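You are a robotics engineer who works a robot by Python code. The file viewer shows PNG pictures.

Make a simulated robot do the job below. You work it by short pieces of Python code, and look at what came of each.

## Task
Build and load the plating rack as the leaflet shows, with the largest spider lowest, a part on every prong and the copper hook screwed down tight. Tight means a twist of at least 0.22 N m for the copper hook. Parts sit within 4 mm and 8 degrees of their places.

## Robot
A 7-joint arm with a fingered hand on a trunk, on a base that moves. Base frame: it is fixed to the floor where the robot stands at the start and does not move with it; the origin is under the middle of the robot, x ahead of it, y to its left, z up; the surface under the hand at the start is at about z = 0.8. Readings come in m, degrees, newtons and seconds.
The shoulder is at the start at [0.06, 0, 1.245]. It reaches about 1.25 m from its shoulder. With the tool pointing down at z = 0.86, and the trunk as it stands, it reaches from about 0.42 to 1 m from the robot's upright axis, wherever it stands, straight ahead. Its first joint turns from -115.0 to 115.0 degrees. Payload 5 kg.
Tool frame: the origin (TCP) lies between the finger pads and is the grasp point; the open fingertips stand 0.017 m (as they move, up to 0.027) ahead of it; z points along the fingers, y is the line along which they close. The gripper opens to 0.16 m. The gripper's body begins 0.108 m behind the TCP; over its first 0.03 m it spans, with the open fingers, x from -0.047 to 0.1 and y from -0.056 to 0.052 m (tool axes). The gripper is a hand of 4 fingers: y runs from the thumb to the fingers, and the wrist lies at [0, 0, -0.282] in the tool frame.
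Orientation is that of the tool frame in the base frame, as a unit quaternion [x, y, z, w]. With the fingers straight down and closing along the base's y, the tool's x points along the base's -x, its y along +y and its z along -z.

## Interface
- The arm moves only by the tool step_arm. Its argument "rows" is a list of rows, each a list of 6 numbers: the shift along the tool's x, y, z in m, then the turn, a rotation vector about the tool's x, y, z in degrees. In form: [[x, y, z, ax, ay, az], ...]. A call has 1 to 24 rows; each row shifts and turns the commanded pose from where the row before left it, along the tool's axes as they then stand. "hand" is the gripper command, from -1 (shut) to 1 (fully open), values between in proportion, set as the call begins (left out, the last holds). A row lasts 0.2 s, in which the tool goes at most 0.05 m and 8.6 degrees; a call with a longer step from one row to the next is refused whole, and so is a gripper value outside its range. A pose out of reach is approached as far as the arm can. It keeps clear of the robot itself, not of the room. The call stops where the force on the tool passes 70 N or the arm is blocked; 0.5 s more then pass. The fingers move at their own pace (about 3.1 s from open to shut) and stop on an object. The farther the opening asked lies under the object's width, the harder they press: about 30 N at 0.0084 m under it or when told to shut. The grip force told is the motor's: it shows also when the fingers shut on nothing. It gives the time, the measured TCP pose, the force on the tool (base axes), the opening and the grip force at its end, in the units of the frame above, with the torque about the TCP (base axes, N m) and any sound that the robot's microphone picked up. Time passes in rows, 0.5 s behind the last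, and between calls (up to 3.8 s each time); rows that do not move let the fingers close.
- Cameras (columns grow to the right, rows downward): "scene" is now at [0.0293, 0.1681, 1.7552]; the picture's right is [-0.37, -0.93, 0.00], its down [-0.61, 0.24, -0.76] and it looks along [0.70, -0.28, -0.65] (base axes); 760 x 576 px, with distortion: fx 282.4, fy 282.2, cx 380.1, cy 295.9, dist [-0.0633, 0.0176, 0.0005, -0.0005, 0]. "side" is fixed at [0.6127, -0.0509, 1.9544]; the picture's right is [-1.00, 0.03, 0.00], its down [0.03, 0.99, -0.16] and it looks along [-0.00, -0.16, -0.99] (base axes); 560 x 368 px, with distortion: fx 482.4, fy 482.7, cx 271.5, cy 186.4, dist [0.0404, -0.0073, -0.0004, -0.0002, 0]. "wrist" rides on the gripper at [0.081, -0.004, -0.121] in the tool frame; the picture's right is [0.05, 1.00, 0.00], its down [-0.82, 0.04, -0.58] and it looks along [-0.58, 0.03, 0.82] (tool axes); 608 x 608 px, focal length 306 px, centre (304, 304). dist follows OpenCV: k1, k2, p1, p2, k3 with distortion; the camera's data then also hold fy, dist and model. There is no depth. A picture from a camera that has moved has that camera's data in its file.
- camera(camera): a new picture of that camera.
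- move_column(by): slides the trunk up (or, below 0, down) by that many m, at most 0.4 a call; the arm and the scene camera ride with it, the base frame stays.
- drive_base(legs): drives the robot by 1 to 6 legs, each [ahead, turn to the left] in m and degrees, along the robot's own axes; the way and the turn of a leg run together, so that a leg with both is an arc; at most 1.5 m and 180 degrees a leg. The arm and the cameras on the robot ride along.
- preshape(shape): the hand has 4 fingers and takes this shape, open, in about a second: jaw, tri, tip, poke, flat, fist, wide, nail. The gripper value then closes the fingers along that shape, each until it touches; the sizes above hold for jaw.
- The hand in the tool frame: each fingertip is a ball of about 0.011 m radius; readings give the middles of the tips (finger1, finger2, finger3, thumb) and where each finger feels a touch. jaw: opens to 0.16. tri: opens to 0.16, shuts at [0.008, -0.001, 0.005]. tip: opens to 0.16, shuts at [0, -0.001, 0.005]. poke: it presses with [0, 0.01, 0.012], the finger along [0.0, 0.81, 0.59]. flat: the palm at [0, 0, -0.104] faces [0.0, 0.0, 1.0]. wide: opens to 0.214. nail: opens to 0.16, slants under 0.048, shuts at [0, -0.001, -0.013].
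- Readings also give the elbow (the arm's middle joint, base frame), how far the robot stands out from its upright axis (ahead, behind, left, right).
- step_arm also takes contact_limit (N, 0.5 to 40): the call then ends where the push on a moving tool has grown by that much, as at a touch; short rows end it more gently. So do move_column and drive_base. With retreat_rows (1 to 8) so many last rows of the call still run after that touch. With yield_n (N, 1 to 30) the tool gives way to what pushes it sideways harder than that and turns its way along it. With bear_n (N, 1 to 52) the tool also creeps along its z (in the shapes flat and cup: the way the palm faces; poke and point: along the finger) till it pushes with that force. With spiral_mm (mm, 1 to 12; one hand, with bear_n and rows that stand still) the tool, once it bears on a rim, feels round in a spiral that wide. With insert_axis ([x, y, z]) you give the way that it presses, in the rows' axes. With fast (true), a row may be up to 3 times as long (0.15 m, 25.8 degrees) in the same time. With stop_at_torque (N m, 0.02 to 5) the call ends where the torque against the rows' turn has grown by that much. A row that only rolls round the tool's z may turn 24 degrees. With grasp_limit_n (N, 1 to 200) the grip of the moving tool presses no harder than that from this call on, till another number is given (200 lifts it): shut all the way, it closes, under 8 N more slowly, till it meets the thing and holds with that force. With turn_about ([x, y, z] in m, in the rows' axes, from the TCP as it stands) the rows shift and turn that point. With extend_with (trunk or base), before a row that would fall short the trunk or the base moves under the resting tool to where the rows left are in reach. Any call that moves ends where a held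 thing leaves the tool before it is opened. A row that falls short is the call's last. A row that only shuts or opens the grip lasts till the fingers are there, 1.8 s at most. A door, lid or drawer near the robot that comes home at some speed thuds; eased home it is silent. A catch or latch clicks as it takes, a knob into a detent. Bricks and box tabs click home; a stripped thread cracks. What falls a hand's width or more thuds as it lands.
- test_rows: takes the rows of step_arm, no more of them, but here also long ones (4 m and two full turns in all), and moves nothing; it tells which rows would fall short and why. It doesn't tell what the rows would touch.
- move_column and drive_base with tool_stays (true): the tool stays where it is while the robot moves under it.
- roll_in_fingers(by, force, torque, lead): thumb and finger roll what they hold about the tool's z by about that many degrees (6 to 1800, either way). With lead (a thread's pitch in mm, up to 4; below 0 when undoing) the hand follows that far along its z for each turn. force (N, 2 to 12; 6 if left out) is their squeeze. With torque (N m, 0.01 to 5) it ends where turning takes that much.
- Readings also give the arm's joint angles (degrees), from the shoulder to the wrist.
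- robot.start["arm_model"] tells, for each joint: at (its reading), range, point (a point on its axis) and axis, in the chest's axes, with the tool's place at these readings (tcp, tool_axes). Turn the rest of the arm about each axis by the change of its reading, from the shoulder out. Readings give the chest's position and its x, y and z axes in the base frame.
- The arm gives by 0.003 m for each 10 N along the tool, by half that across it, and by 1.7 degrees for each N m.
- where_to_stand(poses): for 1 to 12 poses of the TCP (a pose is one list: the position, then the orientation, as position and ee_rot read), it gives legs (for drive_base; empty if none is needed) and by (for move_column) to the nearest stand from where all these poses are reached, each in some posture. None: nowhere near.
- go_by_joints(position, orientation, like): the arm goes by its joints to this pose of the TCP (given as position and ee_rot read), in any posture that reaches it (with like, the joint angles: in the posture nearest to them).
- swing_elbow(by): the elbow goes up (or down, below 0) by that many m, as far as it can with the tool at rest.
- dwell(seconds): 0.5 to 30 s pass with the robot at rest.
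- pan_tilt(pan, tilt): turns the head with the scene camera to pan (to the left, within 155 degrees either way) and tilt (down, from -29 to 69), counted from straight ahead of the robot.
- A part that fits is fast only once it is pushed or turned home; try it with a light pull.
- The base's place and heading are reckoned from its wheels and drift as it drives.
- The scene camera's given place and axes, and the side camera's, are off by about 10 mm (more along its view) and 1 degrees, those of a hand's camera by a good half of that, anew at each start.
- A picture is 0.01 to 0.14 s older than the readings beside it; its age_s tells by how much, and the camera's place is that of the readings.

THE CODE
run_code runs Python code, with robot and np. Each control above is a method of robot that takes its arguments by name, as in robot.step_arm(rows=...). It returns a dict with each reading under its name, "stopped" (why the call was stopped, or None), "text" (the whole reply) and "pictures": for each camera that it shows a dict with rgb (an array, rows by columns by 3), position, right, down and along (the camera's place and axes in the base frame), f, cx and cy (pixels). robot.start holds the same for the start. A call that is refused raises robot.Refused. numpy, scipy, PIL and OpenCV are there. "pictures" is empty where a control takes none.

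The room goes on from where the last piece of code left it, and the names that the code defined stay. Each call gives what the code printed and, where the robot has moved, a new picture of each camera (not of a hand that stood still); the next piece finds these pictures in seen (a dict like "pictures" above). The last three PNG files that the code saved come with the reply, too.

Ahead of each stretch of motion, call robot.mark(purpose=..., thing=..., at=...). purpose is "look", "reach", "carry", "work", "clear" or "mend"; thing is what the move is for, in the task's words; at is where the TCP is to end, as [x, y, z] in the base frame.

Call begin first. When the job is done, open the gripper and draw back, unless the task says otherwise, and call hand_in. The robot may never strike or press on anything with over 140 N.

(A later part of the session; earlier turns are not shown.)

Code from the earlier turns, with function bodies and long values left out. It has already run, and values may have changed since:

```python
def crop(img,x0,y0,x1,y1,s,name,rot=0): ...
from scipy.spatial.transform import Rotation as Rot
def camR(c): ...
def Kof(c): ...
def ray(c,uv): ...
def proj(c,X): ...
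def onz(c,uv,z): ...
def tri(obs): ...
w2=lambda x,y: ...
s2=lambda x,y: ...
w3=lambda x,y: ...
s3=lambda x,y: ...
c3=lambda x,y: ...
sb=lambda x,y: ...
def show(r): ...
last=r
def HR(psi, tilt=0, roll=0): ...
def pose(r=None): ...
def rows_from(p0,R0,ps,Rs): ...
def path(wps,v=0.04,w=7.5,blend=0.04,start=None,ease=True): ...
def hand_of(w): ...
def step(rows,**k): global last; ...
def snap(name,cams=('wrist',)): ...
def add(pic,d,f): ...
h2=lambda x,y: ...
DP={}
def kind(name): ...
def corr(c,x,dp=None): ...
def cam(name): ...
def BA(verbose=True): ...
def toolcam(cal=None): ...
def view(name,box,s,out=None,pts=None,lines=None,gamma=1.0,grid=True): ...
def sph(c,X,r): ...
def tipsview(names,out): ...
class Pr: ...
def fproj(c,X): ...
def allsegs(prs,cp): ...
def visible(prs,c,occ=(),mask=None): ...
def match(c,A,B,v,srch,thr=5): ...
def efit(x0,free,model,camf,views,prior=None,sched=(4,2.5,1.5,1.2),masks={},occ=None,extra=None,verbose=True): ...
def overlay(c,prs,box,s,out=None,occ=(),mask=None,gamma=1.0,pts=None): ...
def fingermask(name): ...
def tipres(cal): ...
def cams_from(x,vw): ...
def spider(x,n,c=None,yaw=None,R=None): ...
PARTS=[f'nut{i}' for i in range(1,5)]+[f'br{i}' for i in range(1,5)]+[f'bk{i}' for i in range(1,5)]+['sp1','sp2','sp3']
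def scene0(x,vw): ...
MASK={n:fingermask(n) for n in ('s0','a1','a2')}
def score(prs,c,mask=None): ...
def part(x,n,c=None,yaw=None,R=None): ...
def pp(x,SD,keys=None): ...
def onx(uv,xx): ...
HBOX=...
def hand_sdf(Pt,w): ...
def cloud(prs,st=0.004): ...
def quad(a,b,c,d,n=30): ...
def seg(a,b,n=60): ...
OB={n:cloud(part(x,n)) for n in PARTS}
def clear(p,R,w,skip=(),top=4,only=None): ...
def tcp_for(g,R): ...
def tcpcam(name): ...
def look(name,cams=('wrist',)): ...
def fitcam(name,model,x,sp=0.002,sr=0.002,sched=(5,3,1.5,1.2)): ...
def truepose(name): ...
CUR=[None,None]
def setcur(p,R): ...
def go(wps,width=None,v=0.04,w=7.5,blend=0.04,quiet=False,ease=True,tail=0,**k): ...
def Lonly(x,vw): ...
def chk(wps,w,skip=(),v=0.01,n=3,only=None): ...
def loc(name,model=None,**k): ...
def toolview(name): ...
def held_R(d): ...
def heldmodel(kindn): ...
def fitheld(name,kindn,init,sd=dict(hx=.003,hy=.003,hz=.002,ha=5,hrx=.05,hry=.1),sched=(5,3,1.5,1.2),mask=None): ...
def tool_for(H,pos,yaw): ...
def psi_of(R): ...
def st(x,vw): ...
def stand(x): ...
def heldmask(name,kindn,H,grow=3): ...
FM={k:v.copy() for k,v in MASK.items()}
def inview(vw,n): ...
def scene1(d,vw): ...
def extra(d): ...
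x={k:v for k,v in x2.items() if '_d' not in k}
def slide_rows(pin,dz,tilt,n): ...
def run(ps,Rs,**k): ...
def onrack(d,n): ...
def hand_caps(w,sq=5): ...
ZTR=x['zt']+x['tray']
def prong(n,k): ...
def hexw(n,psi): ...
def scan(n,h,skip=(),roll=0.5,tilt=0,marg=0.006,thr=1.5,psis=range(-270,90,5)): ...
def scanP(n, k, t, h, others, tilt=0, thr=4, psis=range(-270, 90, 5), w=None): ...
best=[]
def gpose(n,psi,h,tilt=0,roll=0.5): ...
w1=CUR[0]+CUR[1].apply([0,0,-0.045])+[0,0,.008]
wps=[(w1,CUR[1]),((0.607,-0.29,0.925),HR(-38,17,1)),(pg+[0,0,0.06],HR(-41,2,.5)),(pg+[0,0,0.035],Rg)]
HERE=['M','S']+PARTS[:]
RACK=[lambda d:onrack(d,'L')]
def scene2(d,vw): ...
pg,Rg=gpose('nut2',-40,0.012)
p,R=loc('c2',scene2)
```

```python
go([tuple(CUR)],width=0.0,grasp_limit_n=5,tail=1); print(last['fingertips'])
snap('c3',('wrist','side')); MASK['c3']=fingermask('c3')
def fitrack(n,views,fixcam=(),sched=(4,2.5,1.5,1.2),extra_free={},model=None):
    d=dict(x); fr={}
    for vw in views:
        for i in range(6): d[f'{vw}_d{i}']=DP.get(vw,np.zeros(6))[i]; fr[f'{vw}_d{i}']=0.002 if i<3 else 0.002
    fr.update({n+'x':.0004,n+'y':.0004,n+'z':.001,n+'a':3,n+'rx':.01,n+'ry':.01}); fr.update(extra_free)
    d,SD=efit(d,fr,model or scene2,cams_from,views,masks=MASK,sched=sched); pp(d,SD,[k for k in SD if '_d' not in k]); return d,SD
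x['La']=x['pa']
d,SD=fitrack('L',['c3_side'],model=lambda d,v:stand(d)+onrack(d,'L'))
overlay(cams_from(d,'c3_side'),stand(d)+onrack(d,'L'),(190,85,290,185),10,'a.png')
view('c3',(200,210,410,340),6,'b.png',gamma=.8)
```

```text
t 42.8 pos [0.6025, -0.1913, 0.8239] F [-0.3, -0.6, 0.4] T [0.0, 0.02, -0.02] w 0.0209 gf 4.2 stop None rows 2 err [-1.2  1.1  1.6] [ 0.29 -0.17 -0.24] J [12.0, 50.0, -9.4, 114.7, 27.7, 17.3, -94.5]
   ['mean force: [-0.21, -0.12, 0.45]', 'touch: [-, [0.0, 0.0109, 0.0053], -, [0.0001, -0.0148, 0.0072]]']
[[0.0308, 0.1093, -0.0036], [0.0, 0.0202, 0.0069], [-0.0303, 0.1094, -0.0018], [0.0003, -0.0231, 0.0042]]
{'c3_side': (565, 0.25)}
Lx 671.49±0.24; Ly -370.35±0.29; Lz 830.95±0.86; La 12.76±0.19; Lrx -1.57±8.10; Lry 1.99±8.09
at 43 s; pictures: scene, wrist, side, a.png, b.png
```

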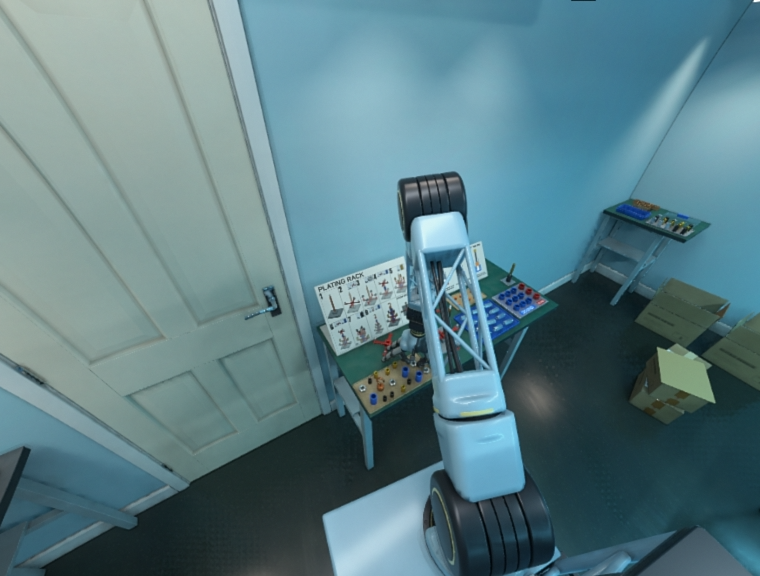

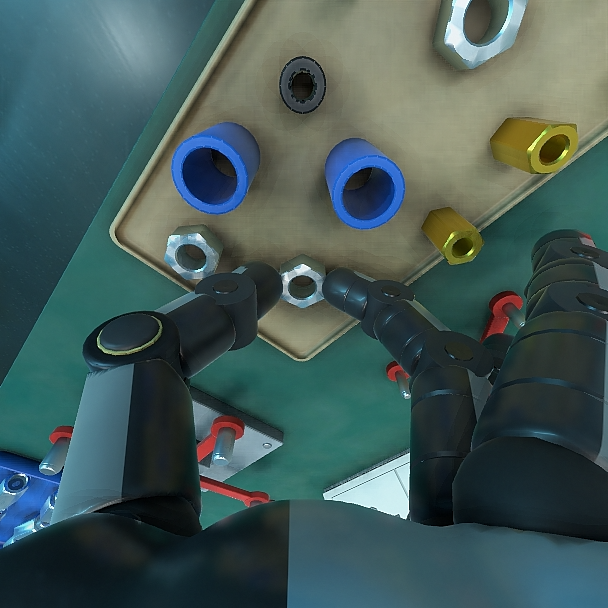

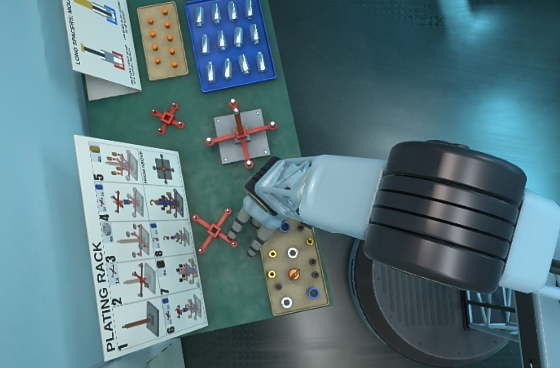

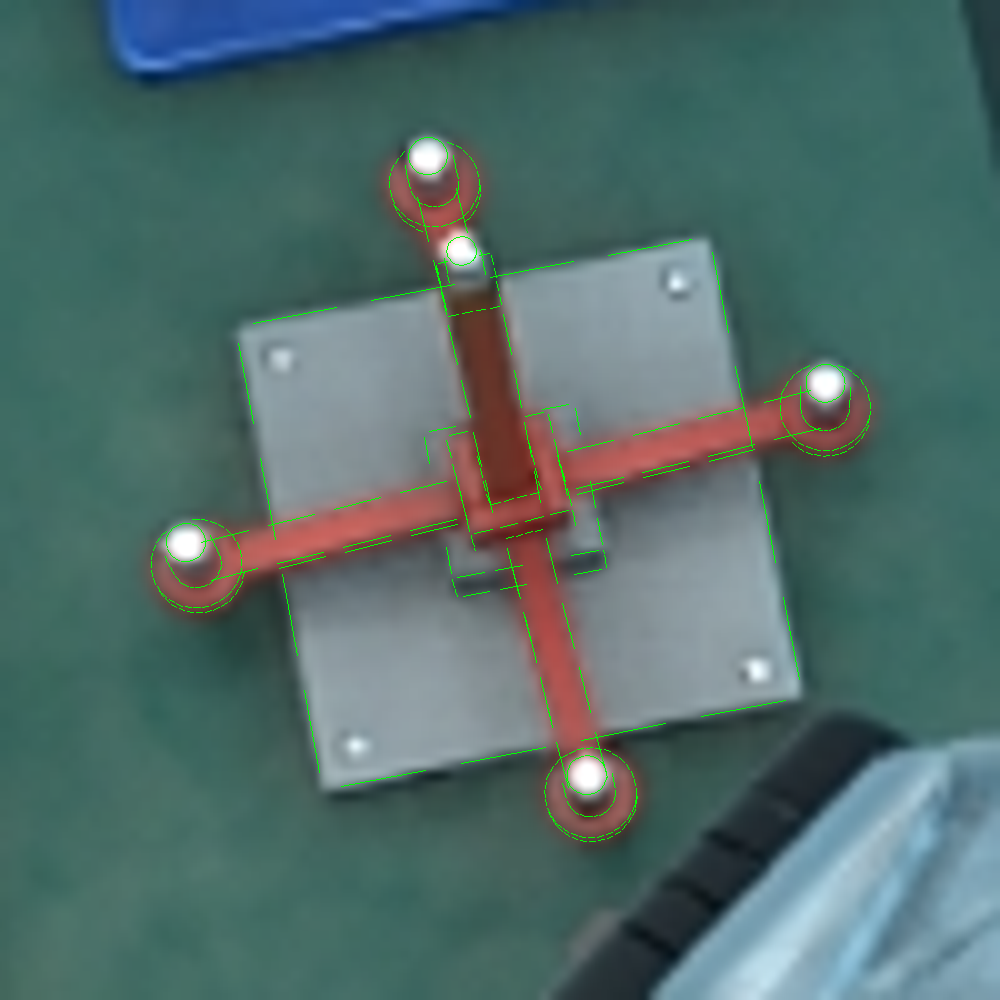

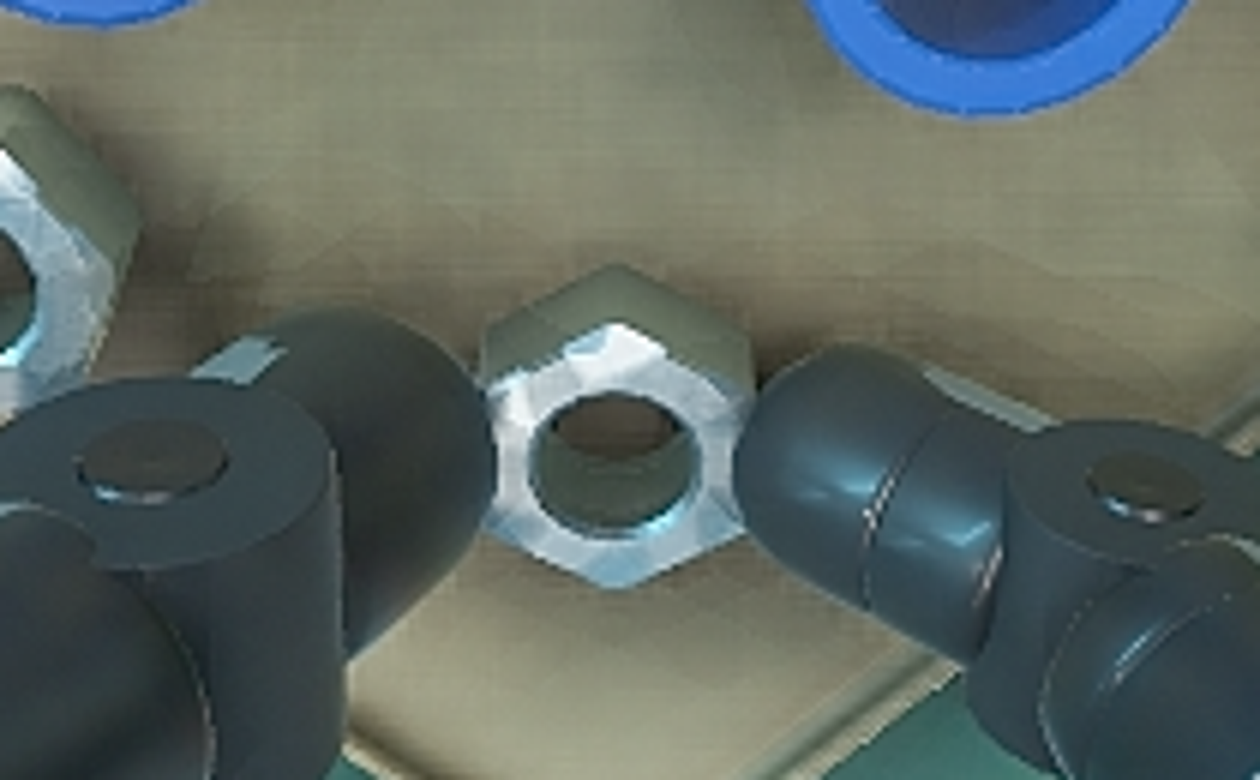

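```python
x.update({k:d[k] for k in ('Lx','Ly','La')}); OB['L']=cloud(onrack(x,'L'))
HERE.remove('nut2'); OB.pop('nut2')
robot.mark(purpose='carry',thing='nut',at=[float(v) for v in prong('L',1)+[0,0,.018]])
go([(CUR[0]+[0,0,0.02],CUR[1])],v=0.008)
look('c4')
H=fitheld('c4','nut2',dict(hx=-0.001,hy=-0.001,hz=0.0185,ha=x['nut2a']+40,hrx=0.01,hry=0),sd=dict(hx=.003,hy=.003,hz=.001,ha=5,hrx=.03,hry=.05))
overlay(toolview('c4'),heldmodel('nut2')({**x,**H},0),(240,230,370,330),9,'a.png',mask=MASK['c4'],gamma=.8)
```

```text
t 43.9 pos [0.6042, -0.1922, 0.8424] F [0.2, 0.1, 0.0] T [0.01, 0.0, -0.01] w 0.0209 gf 5.0 stop None rows 3 err [0.5 0.2 0.1] [ 0.29 -0.17 -0.24] J [11.3, 48.0, -10.3, 115.2, 26.9, 19.0, -93.7]
   ['touch: [-, [0.0, 0.0117, 0.0064], -, [0.001, -0.0125, 0.0059]]']
c4 cam-derived tcp [ 0.6043 -0.1939  0.8427] diff to reading (tool axes, mm) [-1.2 -1.2 -0.3] [0.04 0.02 0.06]
{'c4': (58, 0.3)}
 held [-1.35 -0.63 18.04] yaw 92.2 tilt [-0.71 -0.3 ] sd {'hx': np.float64(0.41), 'hy': np.float64(0.2), 'hz': np.float64(0.56), 'ha': np.float64(1.57), 'hrx': np.float64(15.84), 'hry': np.float64(12.8)}
at 44 s; pictures: scene, wrist, side, a.png
```

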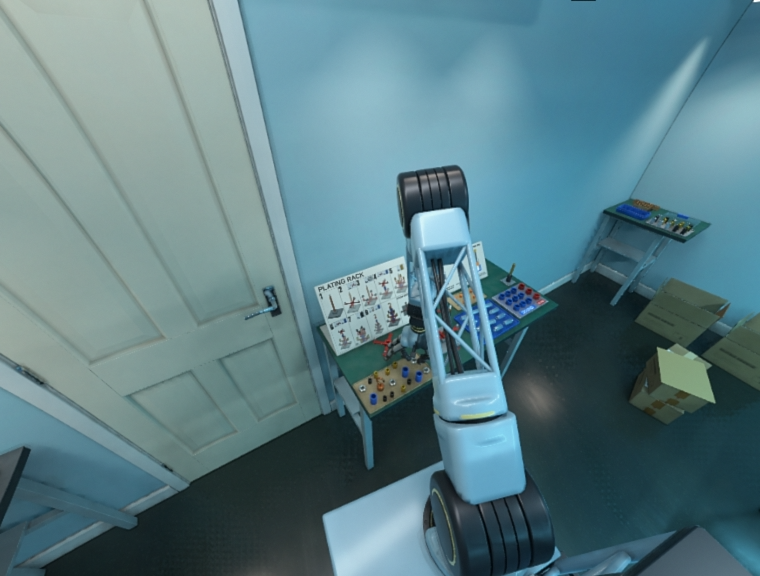

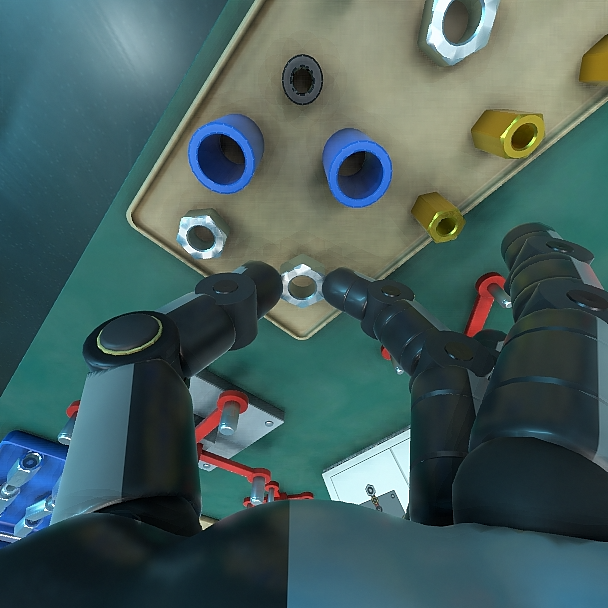

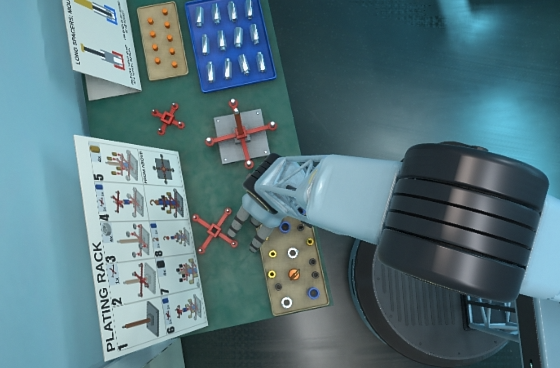

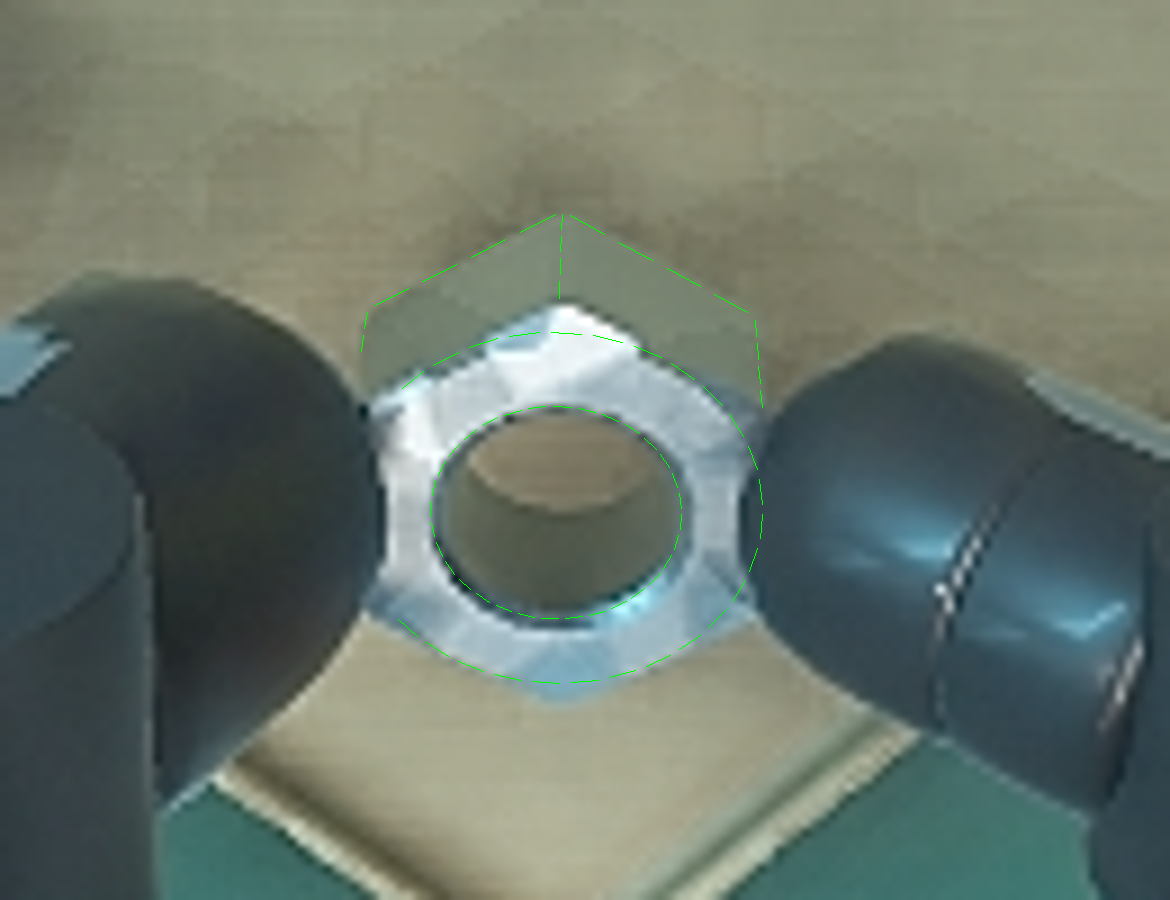

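```python
print(last['fingertips'])
SQ=[10]
for k in range(4): scanP('L',k,'nut1',0.013,[j for j in range(4) if j!=k],thr=2,psis=range(-150,90,3))
```

```text
[[0.03, 0.1005, 0.0028], [0.0, 0.0202, 0.0069], [-0.03, 0.1073, -0.0008], [0.0003, -0.0231, 0.0042]]
L 0 -150:4.1 stand/box | -147:7.3 stand/box | -144:10.9 stand/box | -141:12.0 stand/palm | -138:10.0 stand/palm | -135:7.8 stand/palm | -132:5.5 stand/palm | -129:3.0 stand/palm | -108:3.1 stand/palm | -105:5.0 leaflet/spareD+12 | -24:4.6 stand/palm | -21:7.0 stand/palm | -18:9.3 stand/palm | -15:6.3 stand/cam | -12:2.7 stand/cam
L 1 -90:2.3 stand/box | -87:2.1 stand/box | -84:2.6 stand/box | -81:2.9 stand/box | -78:2.8 stand/box | -75:2.5 stand/box | -69:2.4 stand/box | -66:2.3 stand/box | -63:2.7 stand/box | -60:3.9 stand/box | -57:7.2 stand/box | -54:10.7 stand/box | -51:11.9 stand/palm | -48:9.9 stand/palm | -45:7.7 stand/palm | -42:5.3 stand/palm | -39:2.9 stand/palm | -18:2.8 stand/palm | -15:5.0 stand/palm | -12:6.9 stand/palm | -9:5.8 stand/thumb0 | -6:2.9 stand/thumb0 | 33:4.5 stand/thumb0 | 36:7.4 stand/thumb0 | 39:5.6 stand/palm | 42:3.6 stand/palm | 66:4.3 stand/palm | 69:6.8 stand/palm | 72:9.1 stand/palm | 75:6.2 stand/cam | 78:2.7 stand/cam
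L 2 0:2.3 stand/box | 3:2.2 stand/box | 6:2.6 stand/box | 9:2.9 stand/box | 12:2.9 stand/box | 15:2.5 stand/box | 21:2.5 stand/box | 24:2.3 stand/box | 27:2.8 stand/box | 30:3.8 stand/box | 33:7.0 stand/box | 36:10.5 stand/box | 39:12.0 stand/palm | 42:10.0 stand/palm | 45:7.8 stand/palm | 48:5.5 stand/palm | 51:3.1 stand/palm | 72:2.8 stand/palm | 75:4.9 stand/palm | 78:6.9 stand/palm | 81:6.0 stand/thumb0 | 84:3.1 stand/thumb0
L 3 -147:4.5 stand/thumb0 | -144:7.5 stand/thumb0 | -141:5.9 stand/palm | -138:3.9 stand/palm | -114:4.5 stand/palm | -111:6.9 stand/palm | -108:9.2 stand/palm | -105:6.5 stand/cam | -102:3.0 stand/cam | -33:2.1 stand/palm
at 44 s; pictures: none, as the robot has not moved
```

```python
def tool_psi(H,pos,psi):
    _,R=tool_for(H,pos,0.); return tool_for(H,pos,psi-psi_of(R))
def hover(name,n,t,H,model=None,sd=None):
    """picture over the target: refit held part and locate the hand"""
    look(name); FM[name]=MASK[name].copy()
    H=fitheld(name,t,H,sd=sd or dict(hx=.001,hy=.001,hz=.0005,ha=3,hrx=.02,hry=.04),sched=(3,1.5,1.2))
    MASK[name]=FM[name]|heldmask(name,t,H)
    d=fitcam(name,model or scene2,x,sr=0.0015); p,R=truepose(name)
    print(' true',p,'vs CUR',np.round((p-CUR[0])*1e3,1),'vs reading',np.round((p-pose()[0])*1e3,1),np.round((R*CUR[1].inv()).as_rotvec(degrees=True),2))
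    c=cam(name); A,B,v=visible((model or scene2)(x,name),c,mask=MASK[name]); L=[np.array([a,b]) for a,b in zip(fproj(c,A[v]),fproj(c,B[v]))]
    tv=toolview(name); A,B,v=visible(heldmodel(t)({**x,**H},0),tv,mask=FM[name]); L+=[np.array([a,b]) for a,b in zip(fproj(tv,A[v]),fproj(tv,B[v]))]
    view(name,(170,150,440,400),4.5,'a.png',lines=L,gamma=.8)
    return H,p,R
pk=prong('L',1); PH=x['Lh']-x['armh']
pt,Rt=tool_psi(H,pk+[0,0,PH+0.008],-52)
wps=[(CUR[0]+[0.004,-0.008,0.04],HR(-43,0,.5)),(pt+[-0.006,0.012,0.012],Rt),(pt,Rt)]
chk(wps,0.022)
go(wps,v=0.025,blend=0.03)
H,p,R=hover('c5','L','nut2',H)
```

```text
clear [(10.6, 'br2', 'spareD+12', '1/17'), (13.2, 'stand', 'palm', '17/17'), (15.9, 'L', 'fin2', '17/17')]
t 46.0 pos [0.6531, -0.291, 0.8839] F [-0.7, 0.0, -0.3] T [-0.03, -0.02, 0.02] w 0.0209 gf 4.6 stop None rows 8 err [-1.   1.7  2.5] [ 0.35 -0.18 -0.06] J [12.1, 49.8, -18.7, 102.5, 26.7, 32.8, -85.5]
   ['touch: [-, [-0.0003, 0.0115, 0.0059], -, [0.0013, -0.0131, 0.0061]]']
c5 cam-derived tcp [ 0.6539 -0.2928  0.8836] diff to reading (tool axes, mm) [-1.9 -0.4  0.3] [0.05 0.1  0.01]
{'c5': (59, 0.33)}
 held [-1.1  -0.37 17.96] yaw 92.9 tilt [-1.78  1.19] sd {'hx': np.float64(0.28), 'hy': np.float64(0.16), 'hz': np.float64(0.39), 'ha': np.float64(1.14), 'hrx': np.float64(12.53), 'hry': np.float64(11.21)}
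{'c5': (1076, 0.23)}
 cam shift mm [-0.97  0.57 -1.41] deg [-0.03 -0.08  0.04] sd [0.08 0.09 0.06]
 true [ 0.6532 -0.2922  0.8823] vs CUR [-1.   0.5  0.9] vs reading [ 0.1 -1.2 -1.6] [ 0.36 -0.15 -0.03]
at 46 s; pictures: scene, wrist, side, a.png
```

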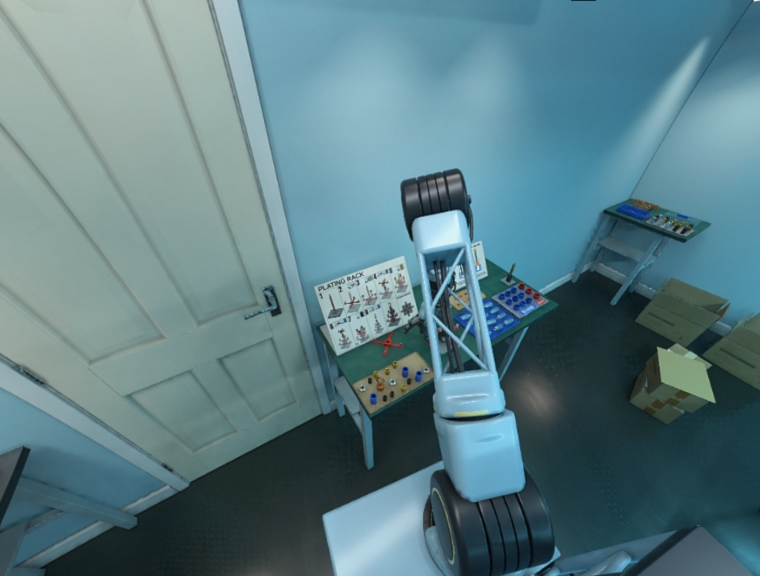

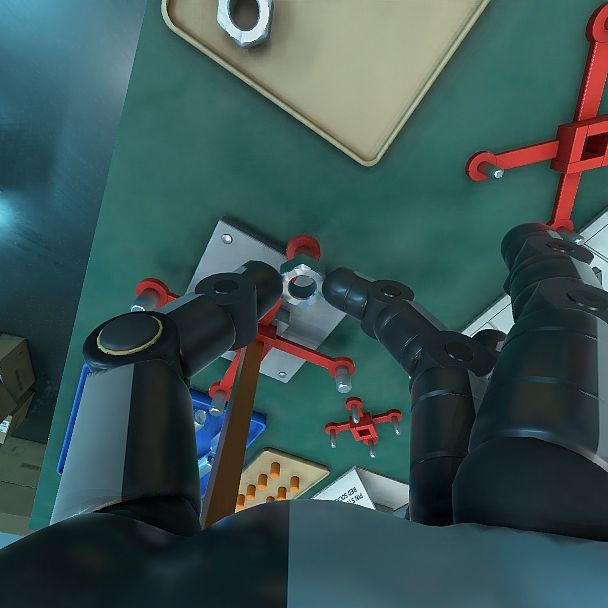

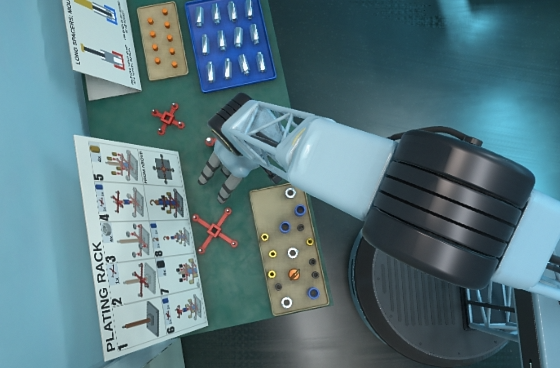

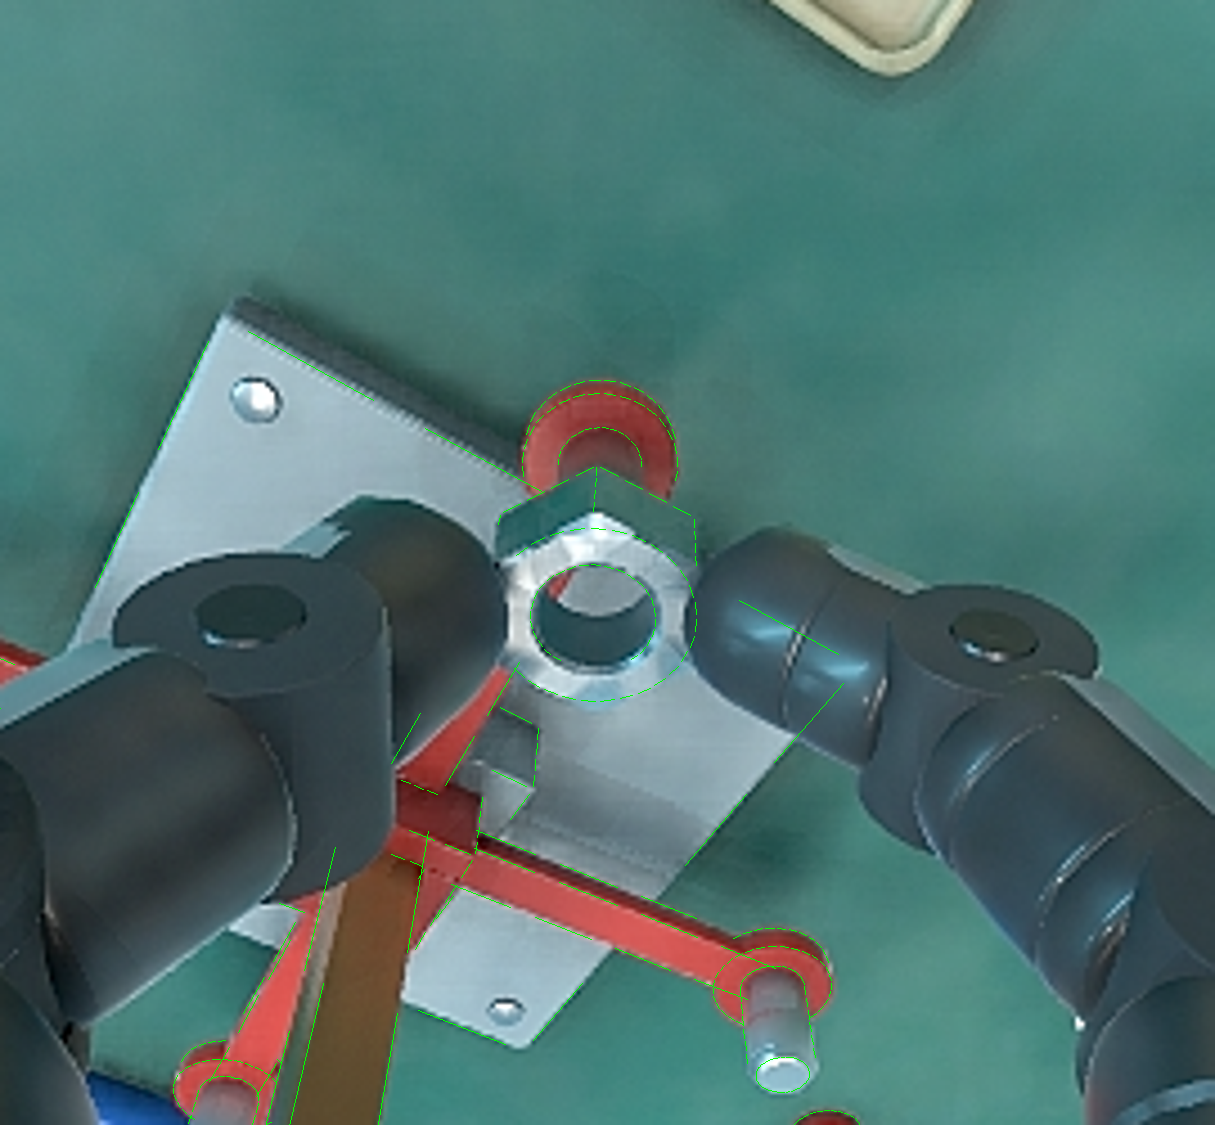

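```python
TS=dict(hx=.001,hy=.001,hz=.0005,ha=3,hrx=.004,hry=.006)
H.update(hrx=np.radians(0.6),hry=0.); H=fitheld('c5','nut2',H,sd=TS,mask=FM['c5'],sched=(2,1.2))
setcur(p,R)
pt,Rt=tool_psi(H,pk,-52)
a=np.radians(x['pa']+90); pn=np.array([x['px']+x['Lr']*np.cos(a),x['py']+x['Lr']*np.sin(a),pk[2]]); dv=pn-pk; print(dv); dv*=1+0.0007/np.linalg.norm(dv)
go([(pt+[0,0,PH+0.003],Rt),(pt+[0,0,0.006],Rt),(pt+dv+[0,0,0.002],Rt),(pt+dv+[0,0,-0.001],Rt)],v=0.004,contact_limit=2.5,blend=0.001)
look('c6'); view('c6',(170,150,440,400),4.5,'a.png',gamma=.8)
```

```text
{'c5': (56, 0.37)}
 held [-1.08 -0.62 17.86] yaw 92.1 tilt [ 0.53 -0.11] sd {'hx': np.float64(0.24), 'hy': np.float64(0.09), 'hz': np.float64(0.39), 'ha': np.float64(1.26), 'hrx': np.float64(3.91), 'hry': np.float64(5.4)}
[0.0041 0.0009 0.    ]
t 48.3 pos [0.6589, -0.2919, 0.8525] F [-0.2, -0.4, -0.3] T [-0.02, -0.02, 0.0] w 0.0209 gf 5.1 stop None rows 10 err [0.2 0.1 0.2] [-0.11  0.2   0.05] J [13.1, 52.7, -17.3, 101.5, 28.8, 30.2, -87.2]
   ['touch: [-, [0.0003, 0.0108, 0.0058], -, [0.0005, -0.0131, 0.006]]']
c6 cam-derived tcp [ 0.6596 -0.2925  0.8535] diff to reading (tool axes, mm) [-0.9  0.2 -1. ] [-0.07 -0.14  0.12]
at 48 s; pictures: scene, wrist, side, a.png
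```

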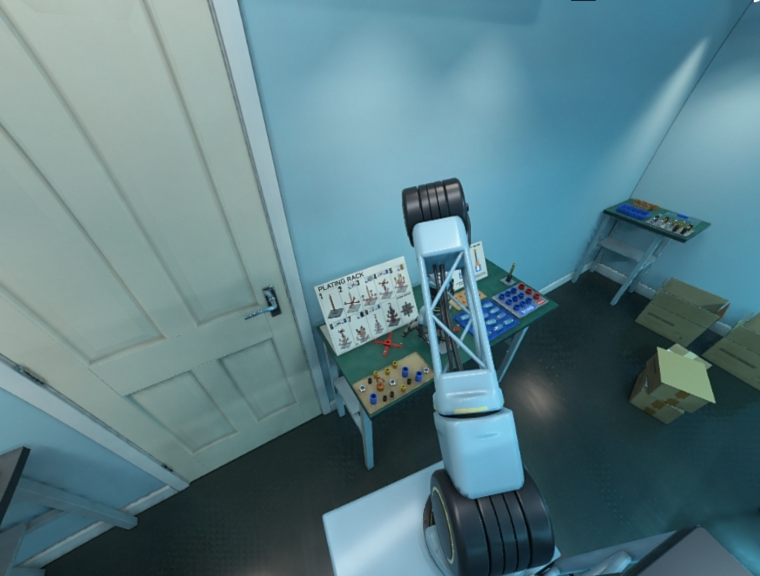

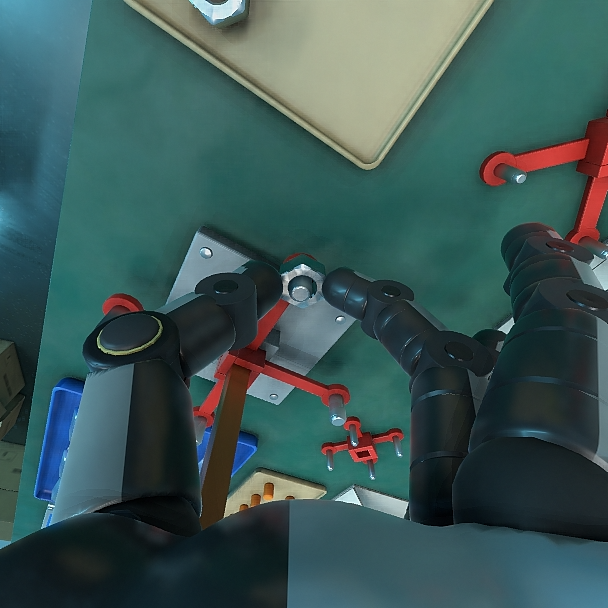

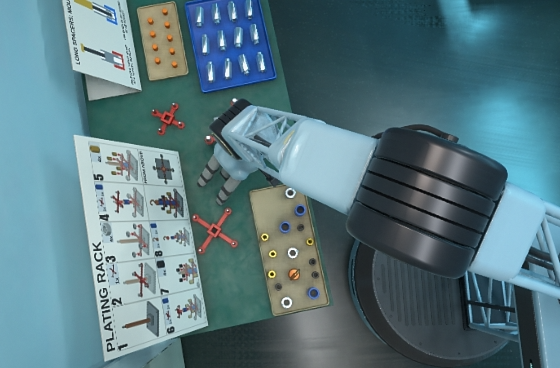

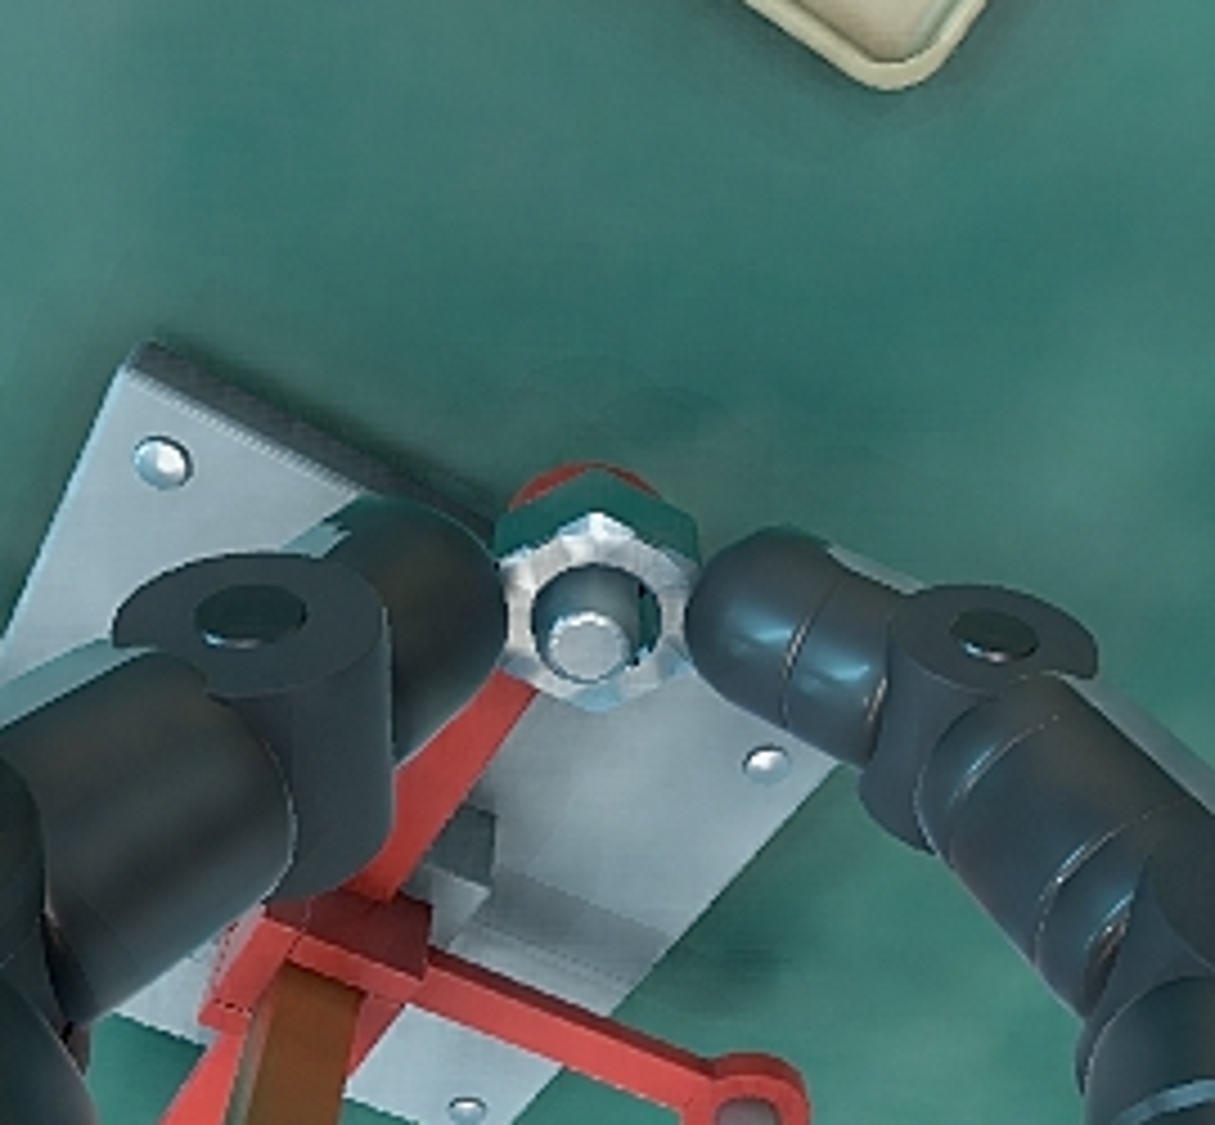

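```python
MASK['c6']|=heldmask('c6','nut2',H)
x['La']=10.3
d,SD=fitrack('L',['c6']); x.update({k:d[k] for k in ('Lx','Ly','La')}); OB['L']=cloud(onrack(x,'L'))
ON={}
def placed(n,sp,k,yaw=0):
    ON[n]=(sp,k,yaw); OB[n]=cloud(part(x,n,c=prong(sp,k),yaw=yaw))
def onparts(d):
    o=[]
    for n,(sp,k,yaw) in ON.items():
        a=np.radians(d[sp+'a']+90*k); o+=part(d,n,c=(d[sp+'x']+d[sp+'r']*np.cos(a),d[sp+'y']+d[sp+'r']*np.sin(a),d[sp+'z']+d['armh']),yaw=yaw)
    return o
def scene2(d,vw):
    o=stand(d)+sum([f(d) for f in RACK],[]) if inview(vw,'p') else []
    for n in HERE:
        if inview(vw,n): o+=spider(d,n) if n in 'LMS' else part(d,n)
    return o
def occ2(d,vw): return onparts(d)
def fitcam(name,model,x,sp=0.002,sr=0.002,sched=(5,3,1.5,1.2)):
    d=dict(x); fr={}
    for i in range(6): d[f'{name}_d{i}']=0.; fr[f'{name}_d{i}']=sp if i<3 else sr
    d,SD=efit(d,fr,model,cams_from,[name],masks=MASK,sched=sched,occ=occ2)
    DP[name]=np.array([d[f'{name}_d{i}'] for i in range(6)])
    print(' cam shift mm',np.round(DP[name][:3]*1e3,2),'deg',np.round(np.degrees(DP[name][3:]),2))
    return d
placed('nut2','L',1,H['ha']-52)
pg,Rg=gpose('nut4',-44,0.012)
wps=[(CUR[0]+[-0.002,0.003,0.035],CUR[1]),((0.635,-0.2,0.925),HR(-49,0,.5)),(pg+[0.004,-0.03,0.10],Rg),(pg+[0,0,0.075],Rg),(pg+[0,0,0.03],Rg)]
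SQ=[5]; chk(wps,0.032,n=4); print(clear(pg,Rg,0.031))
```

```text
{'c6': (852, 0.24)}
Lx 672.07±0.08; Ly -370.73±0.13; Lz 831.24±0.17; La 9.71±0.08; Lrx -8.90±1.95; Lry -4.64±1.68
clear [(4.6, 'nut2', 'thumb2', '1/45'), (9.9, 'L', 'thumb2', '1/45'), (11.7, 'stand', 'palm', '1/45'), (12.6, 'hook', 'thumb1', '44/45')]
[(3.3, 'nut4', 'thumb2'), (4.0, 'rim', 'fin2'), (6.9, 'sp3', 'thumb1'), (9.2, 'hook', 'thumb0')]
at 48 s; pictures: none, as the robot has not moved
```

```python
cnt=[0]
def nm(): cnt[0]+=1; return f'v{cnt[0]}'
def release_and_go(thing,nxt,wps,pg,w_open,v=0.04,w=7.5,blend=0.04,w_next=None):
    robot.mark(purpose='clear',thing=thing,at=[float(a) for a in wps[0][0]])
    go([tuple(CUR)],width=w_open,quiet=True); print('released: w',last['grip_width'],'F',last['contact_force'],last.get('touch'),[l for l in last['text'].split('\n') if 'sound' in l or 'heard' in l])
    robot.mark(purpose='reach',thing=nxt,at=[float(a) for a in pg])
    go(wps,v=v,w=w,blend=blend,width=w_next)
    n=nm(); p,R=loc(n,scene2); setcur(p,R)
    overlay(cam(n),scene2(x,n),(100,80,500,400),3,'a.png',mask=MASK[n],occ=onparts(x)); return n
n=release_and_go('nut','nut',wps,pg,0.032)
```

```text
released: w 0.0312 F [0.3, -0.5, -0.1] None []
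t 52.9 pos [0.5769, 0.0328, 0.8494] F [0.4, -0.5, -0.4] T [-0.01, -0.01, 0.02] w 0.0312 gf 0.0 stop None rows 13 err [ 1.1  1.8 -2.9] [-0.25  0.31 -0.3 ] J [-12.5, 44.8, -10.4, 123.6, 32.0, 14.1, -71.9]
v1 cam-derived tcp [0.5788 0.0306 0.8484] diff to reading (tool axes, mm) [-2.9 -0.2  1. ] [-0.    0.01  0.  ]
{'v1': (1164, 0.28)}
 cam shift mm [-1.7   1.6   0.87] deg [-0.05  0.01 -0.02]
 true [0.5771 0.0321 0.8493] vs CUR [ 1.2  1.1 -3. ] [-0.3   0.32 -0.33]
at 53 s; pictures: scene, wrist, side, a.png
```

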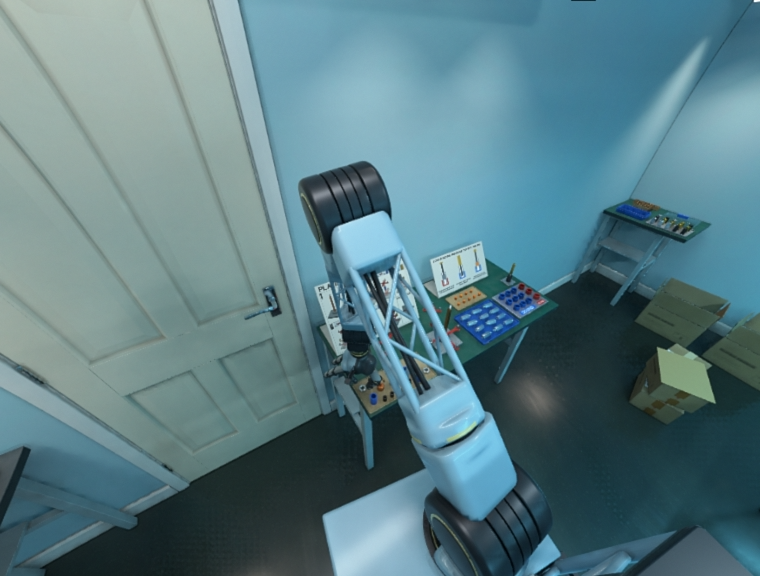

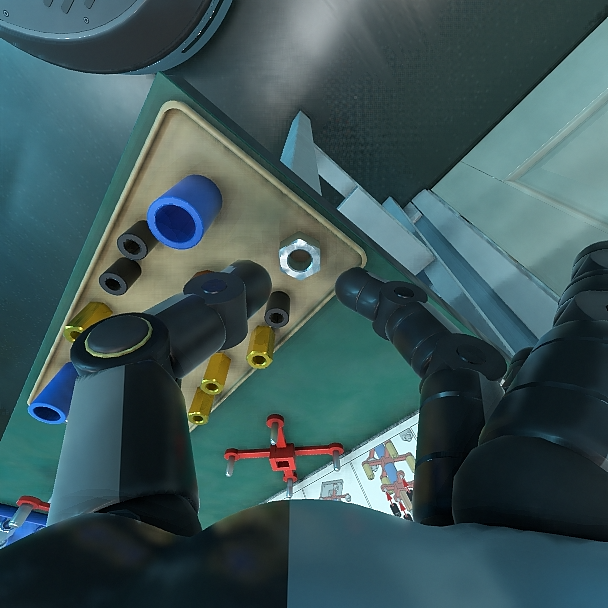

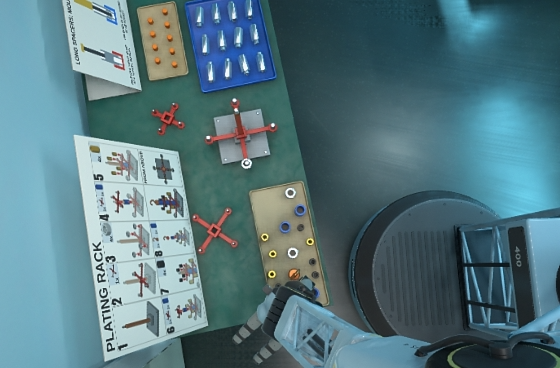

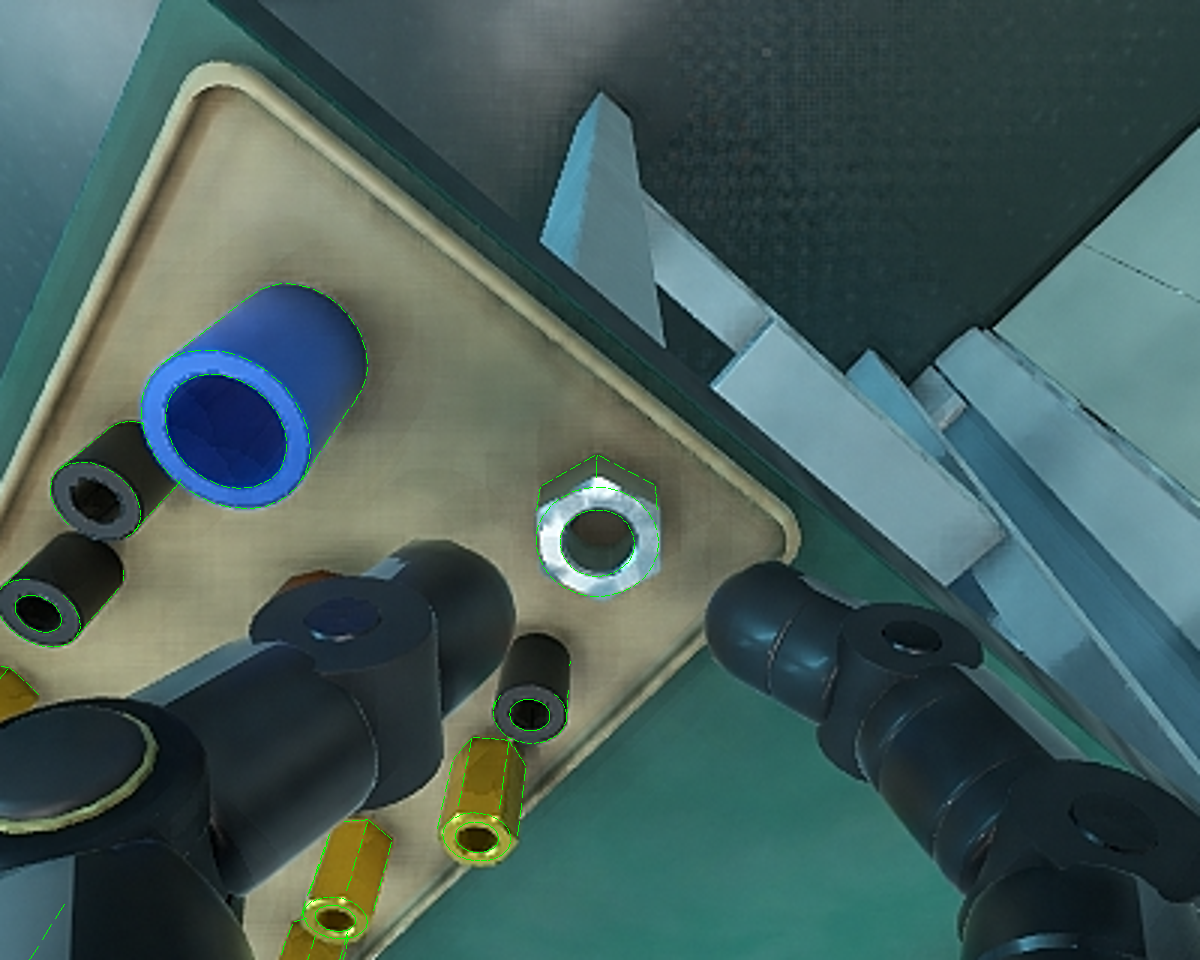

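```python
def descend(n,pg,Rg,touch=True,v=0.005):
    z=CUR[0][2]-pg[2]
    go([(pg+[0,0,min(0.016,z*.6)],Rg),(pg+[0,0,-0.0015 if touch else 0],Rg)],v=v,contact_limit=2.0,blend=0.004)
    k=nm(); p,R=loc(k,scene2); off=R.inv().apply(np.array([x[n+'x'],x[n+'y'],ZTR if n not in 'LMS' else x['zt']])-p)
    print('part in tool',np.round(off*1e3,1))
    if last['stopped']: setcur(p,R)
    return off,p,R
def close(n,p,R,F=5):
    go([tuple(CUR)],width=0.0,grasp_limit_n=F)
    off=R.inv().apply(np.array([x[n+'x'],x[n+'y'],ZTR if n not in 'LMS' else x['zt']])-p)
    Rp=R.inv()*Rot.from_euler('z',x.get(n+'a',0),degrees=True)   # part in tool
    zax=Rp.apply([0,0,1]); z0=np.array([0,0,-1.]); ax=np.cross(z0,zax); rv=ax/max(np.linalg.norm(ax),1e-9)*np.arcsin(np.linalg.norm(ax))
    H=dict(hx=off[0],hy=off[1]*0.3-0.0005,hz=off[2],hrx=rv[0],hry=rv[1]); H['ha']=(Rot.from_matrix(held_R(H)).inv()*Rp).as_rotvec(degrees=True)[2]
    HERE.remove(n); OB.pop(n)
    k=nm(); look(k); H=fitheld(k,n,H,sd=TS if n not in 'LMS' else dict(hx=.002,hy=.002,hz=.001,ha=5,hrx=.03,hry=.05),sched=(3,1.5,1.2))
    overlay(toolview(k),heldmodel(n)({**x,**H},0),(220,200,390,350) if n not in 'LMS' else (140,140,480,400),7 if n not in 'LMS' else 3.5,'a.png',mask=MASK[k],gamma=.8)
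    return H
off,p,R=descend('nut4',pg,Rg)
if abs(off[0])<0.002 and abs(off[1]+.001)<0.0025 and off[2]<0.0192: H=close('nut4',p,R)
```

```text
t 54.8 pos [0.5763, 0.0295, 0.8229] F [-0.4, 0.2, -0.2] T [-0.01, 0.0, -0.01] w 0.0313 gf 0.1 stop None rows 8 err [ 0.5 -1.5  2.1] [-0.   -0.29  0.31] J [-9.1, 47.4, -6.8, 123.4, 32.3, 10.2, -73.6]
   ['touch: [-, -, -, [0.0051, -0.0324, 0.0191]]']
v2 cam-derived tcp [0.5772 0.0306 0.8233] diff to reading (tool axes, mm) [ 0.1  1.4 -0.4] [-0.06 -0.01  0.18]
{'v2': (954, 0.27)}
 cam shift mm [-1.07 -0.33 -0.47] deg [ 0.   -0.05  0.04]
 true [0.5763 0.0303 0.8229] vs CUR [ 0.5 -0.7  2.1] [ 0.04 -0.4   0.17]
part in tool [ 0.9 -1.  17.6]
t 55.5 pos [0.5761, 0.0297, 0.823] F [-1.1, -1.5, 2.2] T [-0.02, 0.01, 0.02] w 0.0186 gf 2.9 stop None rows 1 err [ 0.3 -1.3  2.2] [-0.   -0.29  0.31] J [-9.2, 47.4, -6.9, 123.4, 32.3, 10.3, -73.6]
   ['mean force: [-0.07, -0.26, 1.0]', 'touch: [-, [-0.0007, 0.0118, 0.0069], -, [0.0019, -0.0184, 0.0127]]']
v3 cam-derived tcp [0.577  0.0307 0.8235] diff to reading (tool axes, mm) [ 0.1  1.3 -0.5] [-0.02  0.    0.16]
{'v3': (44, 0.28)}
 held [ 0.95 -0.43 17.65] yaw 93.8 tilt [0.78 0.34] sd {'hx': np.float64(0.26), 'hy': np.float64(0.11), 'hz': np.float64(0.41), 'ha': np.float64(1.48), 'hrx': np.float64(3.92), 'hry': np.float64(5.46)}
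at 56 s; pictures: scene, wrist, side, a.png
```

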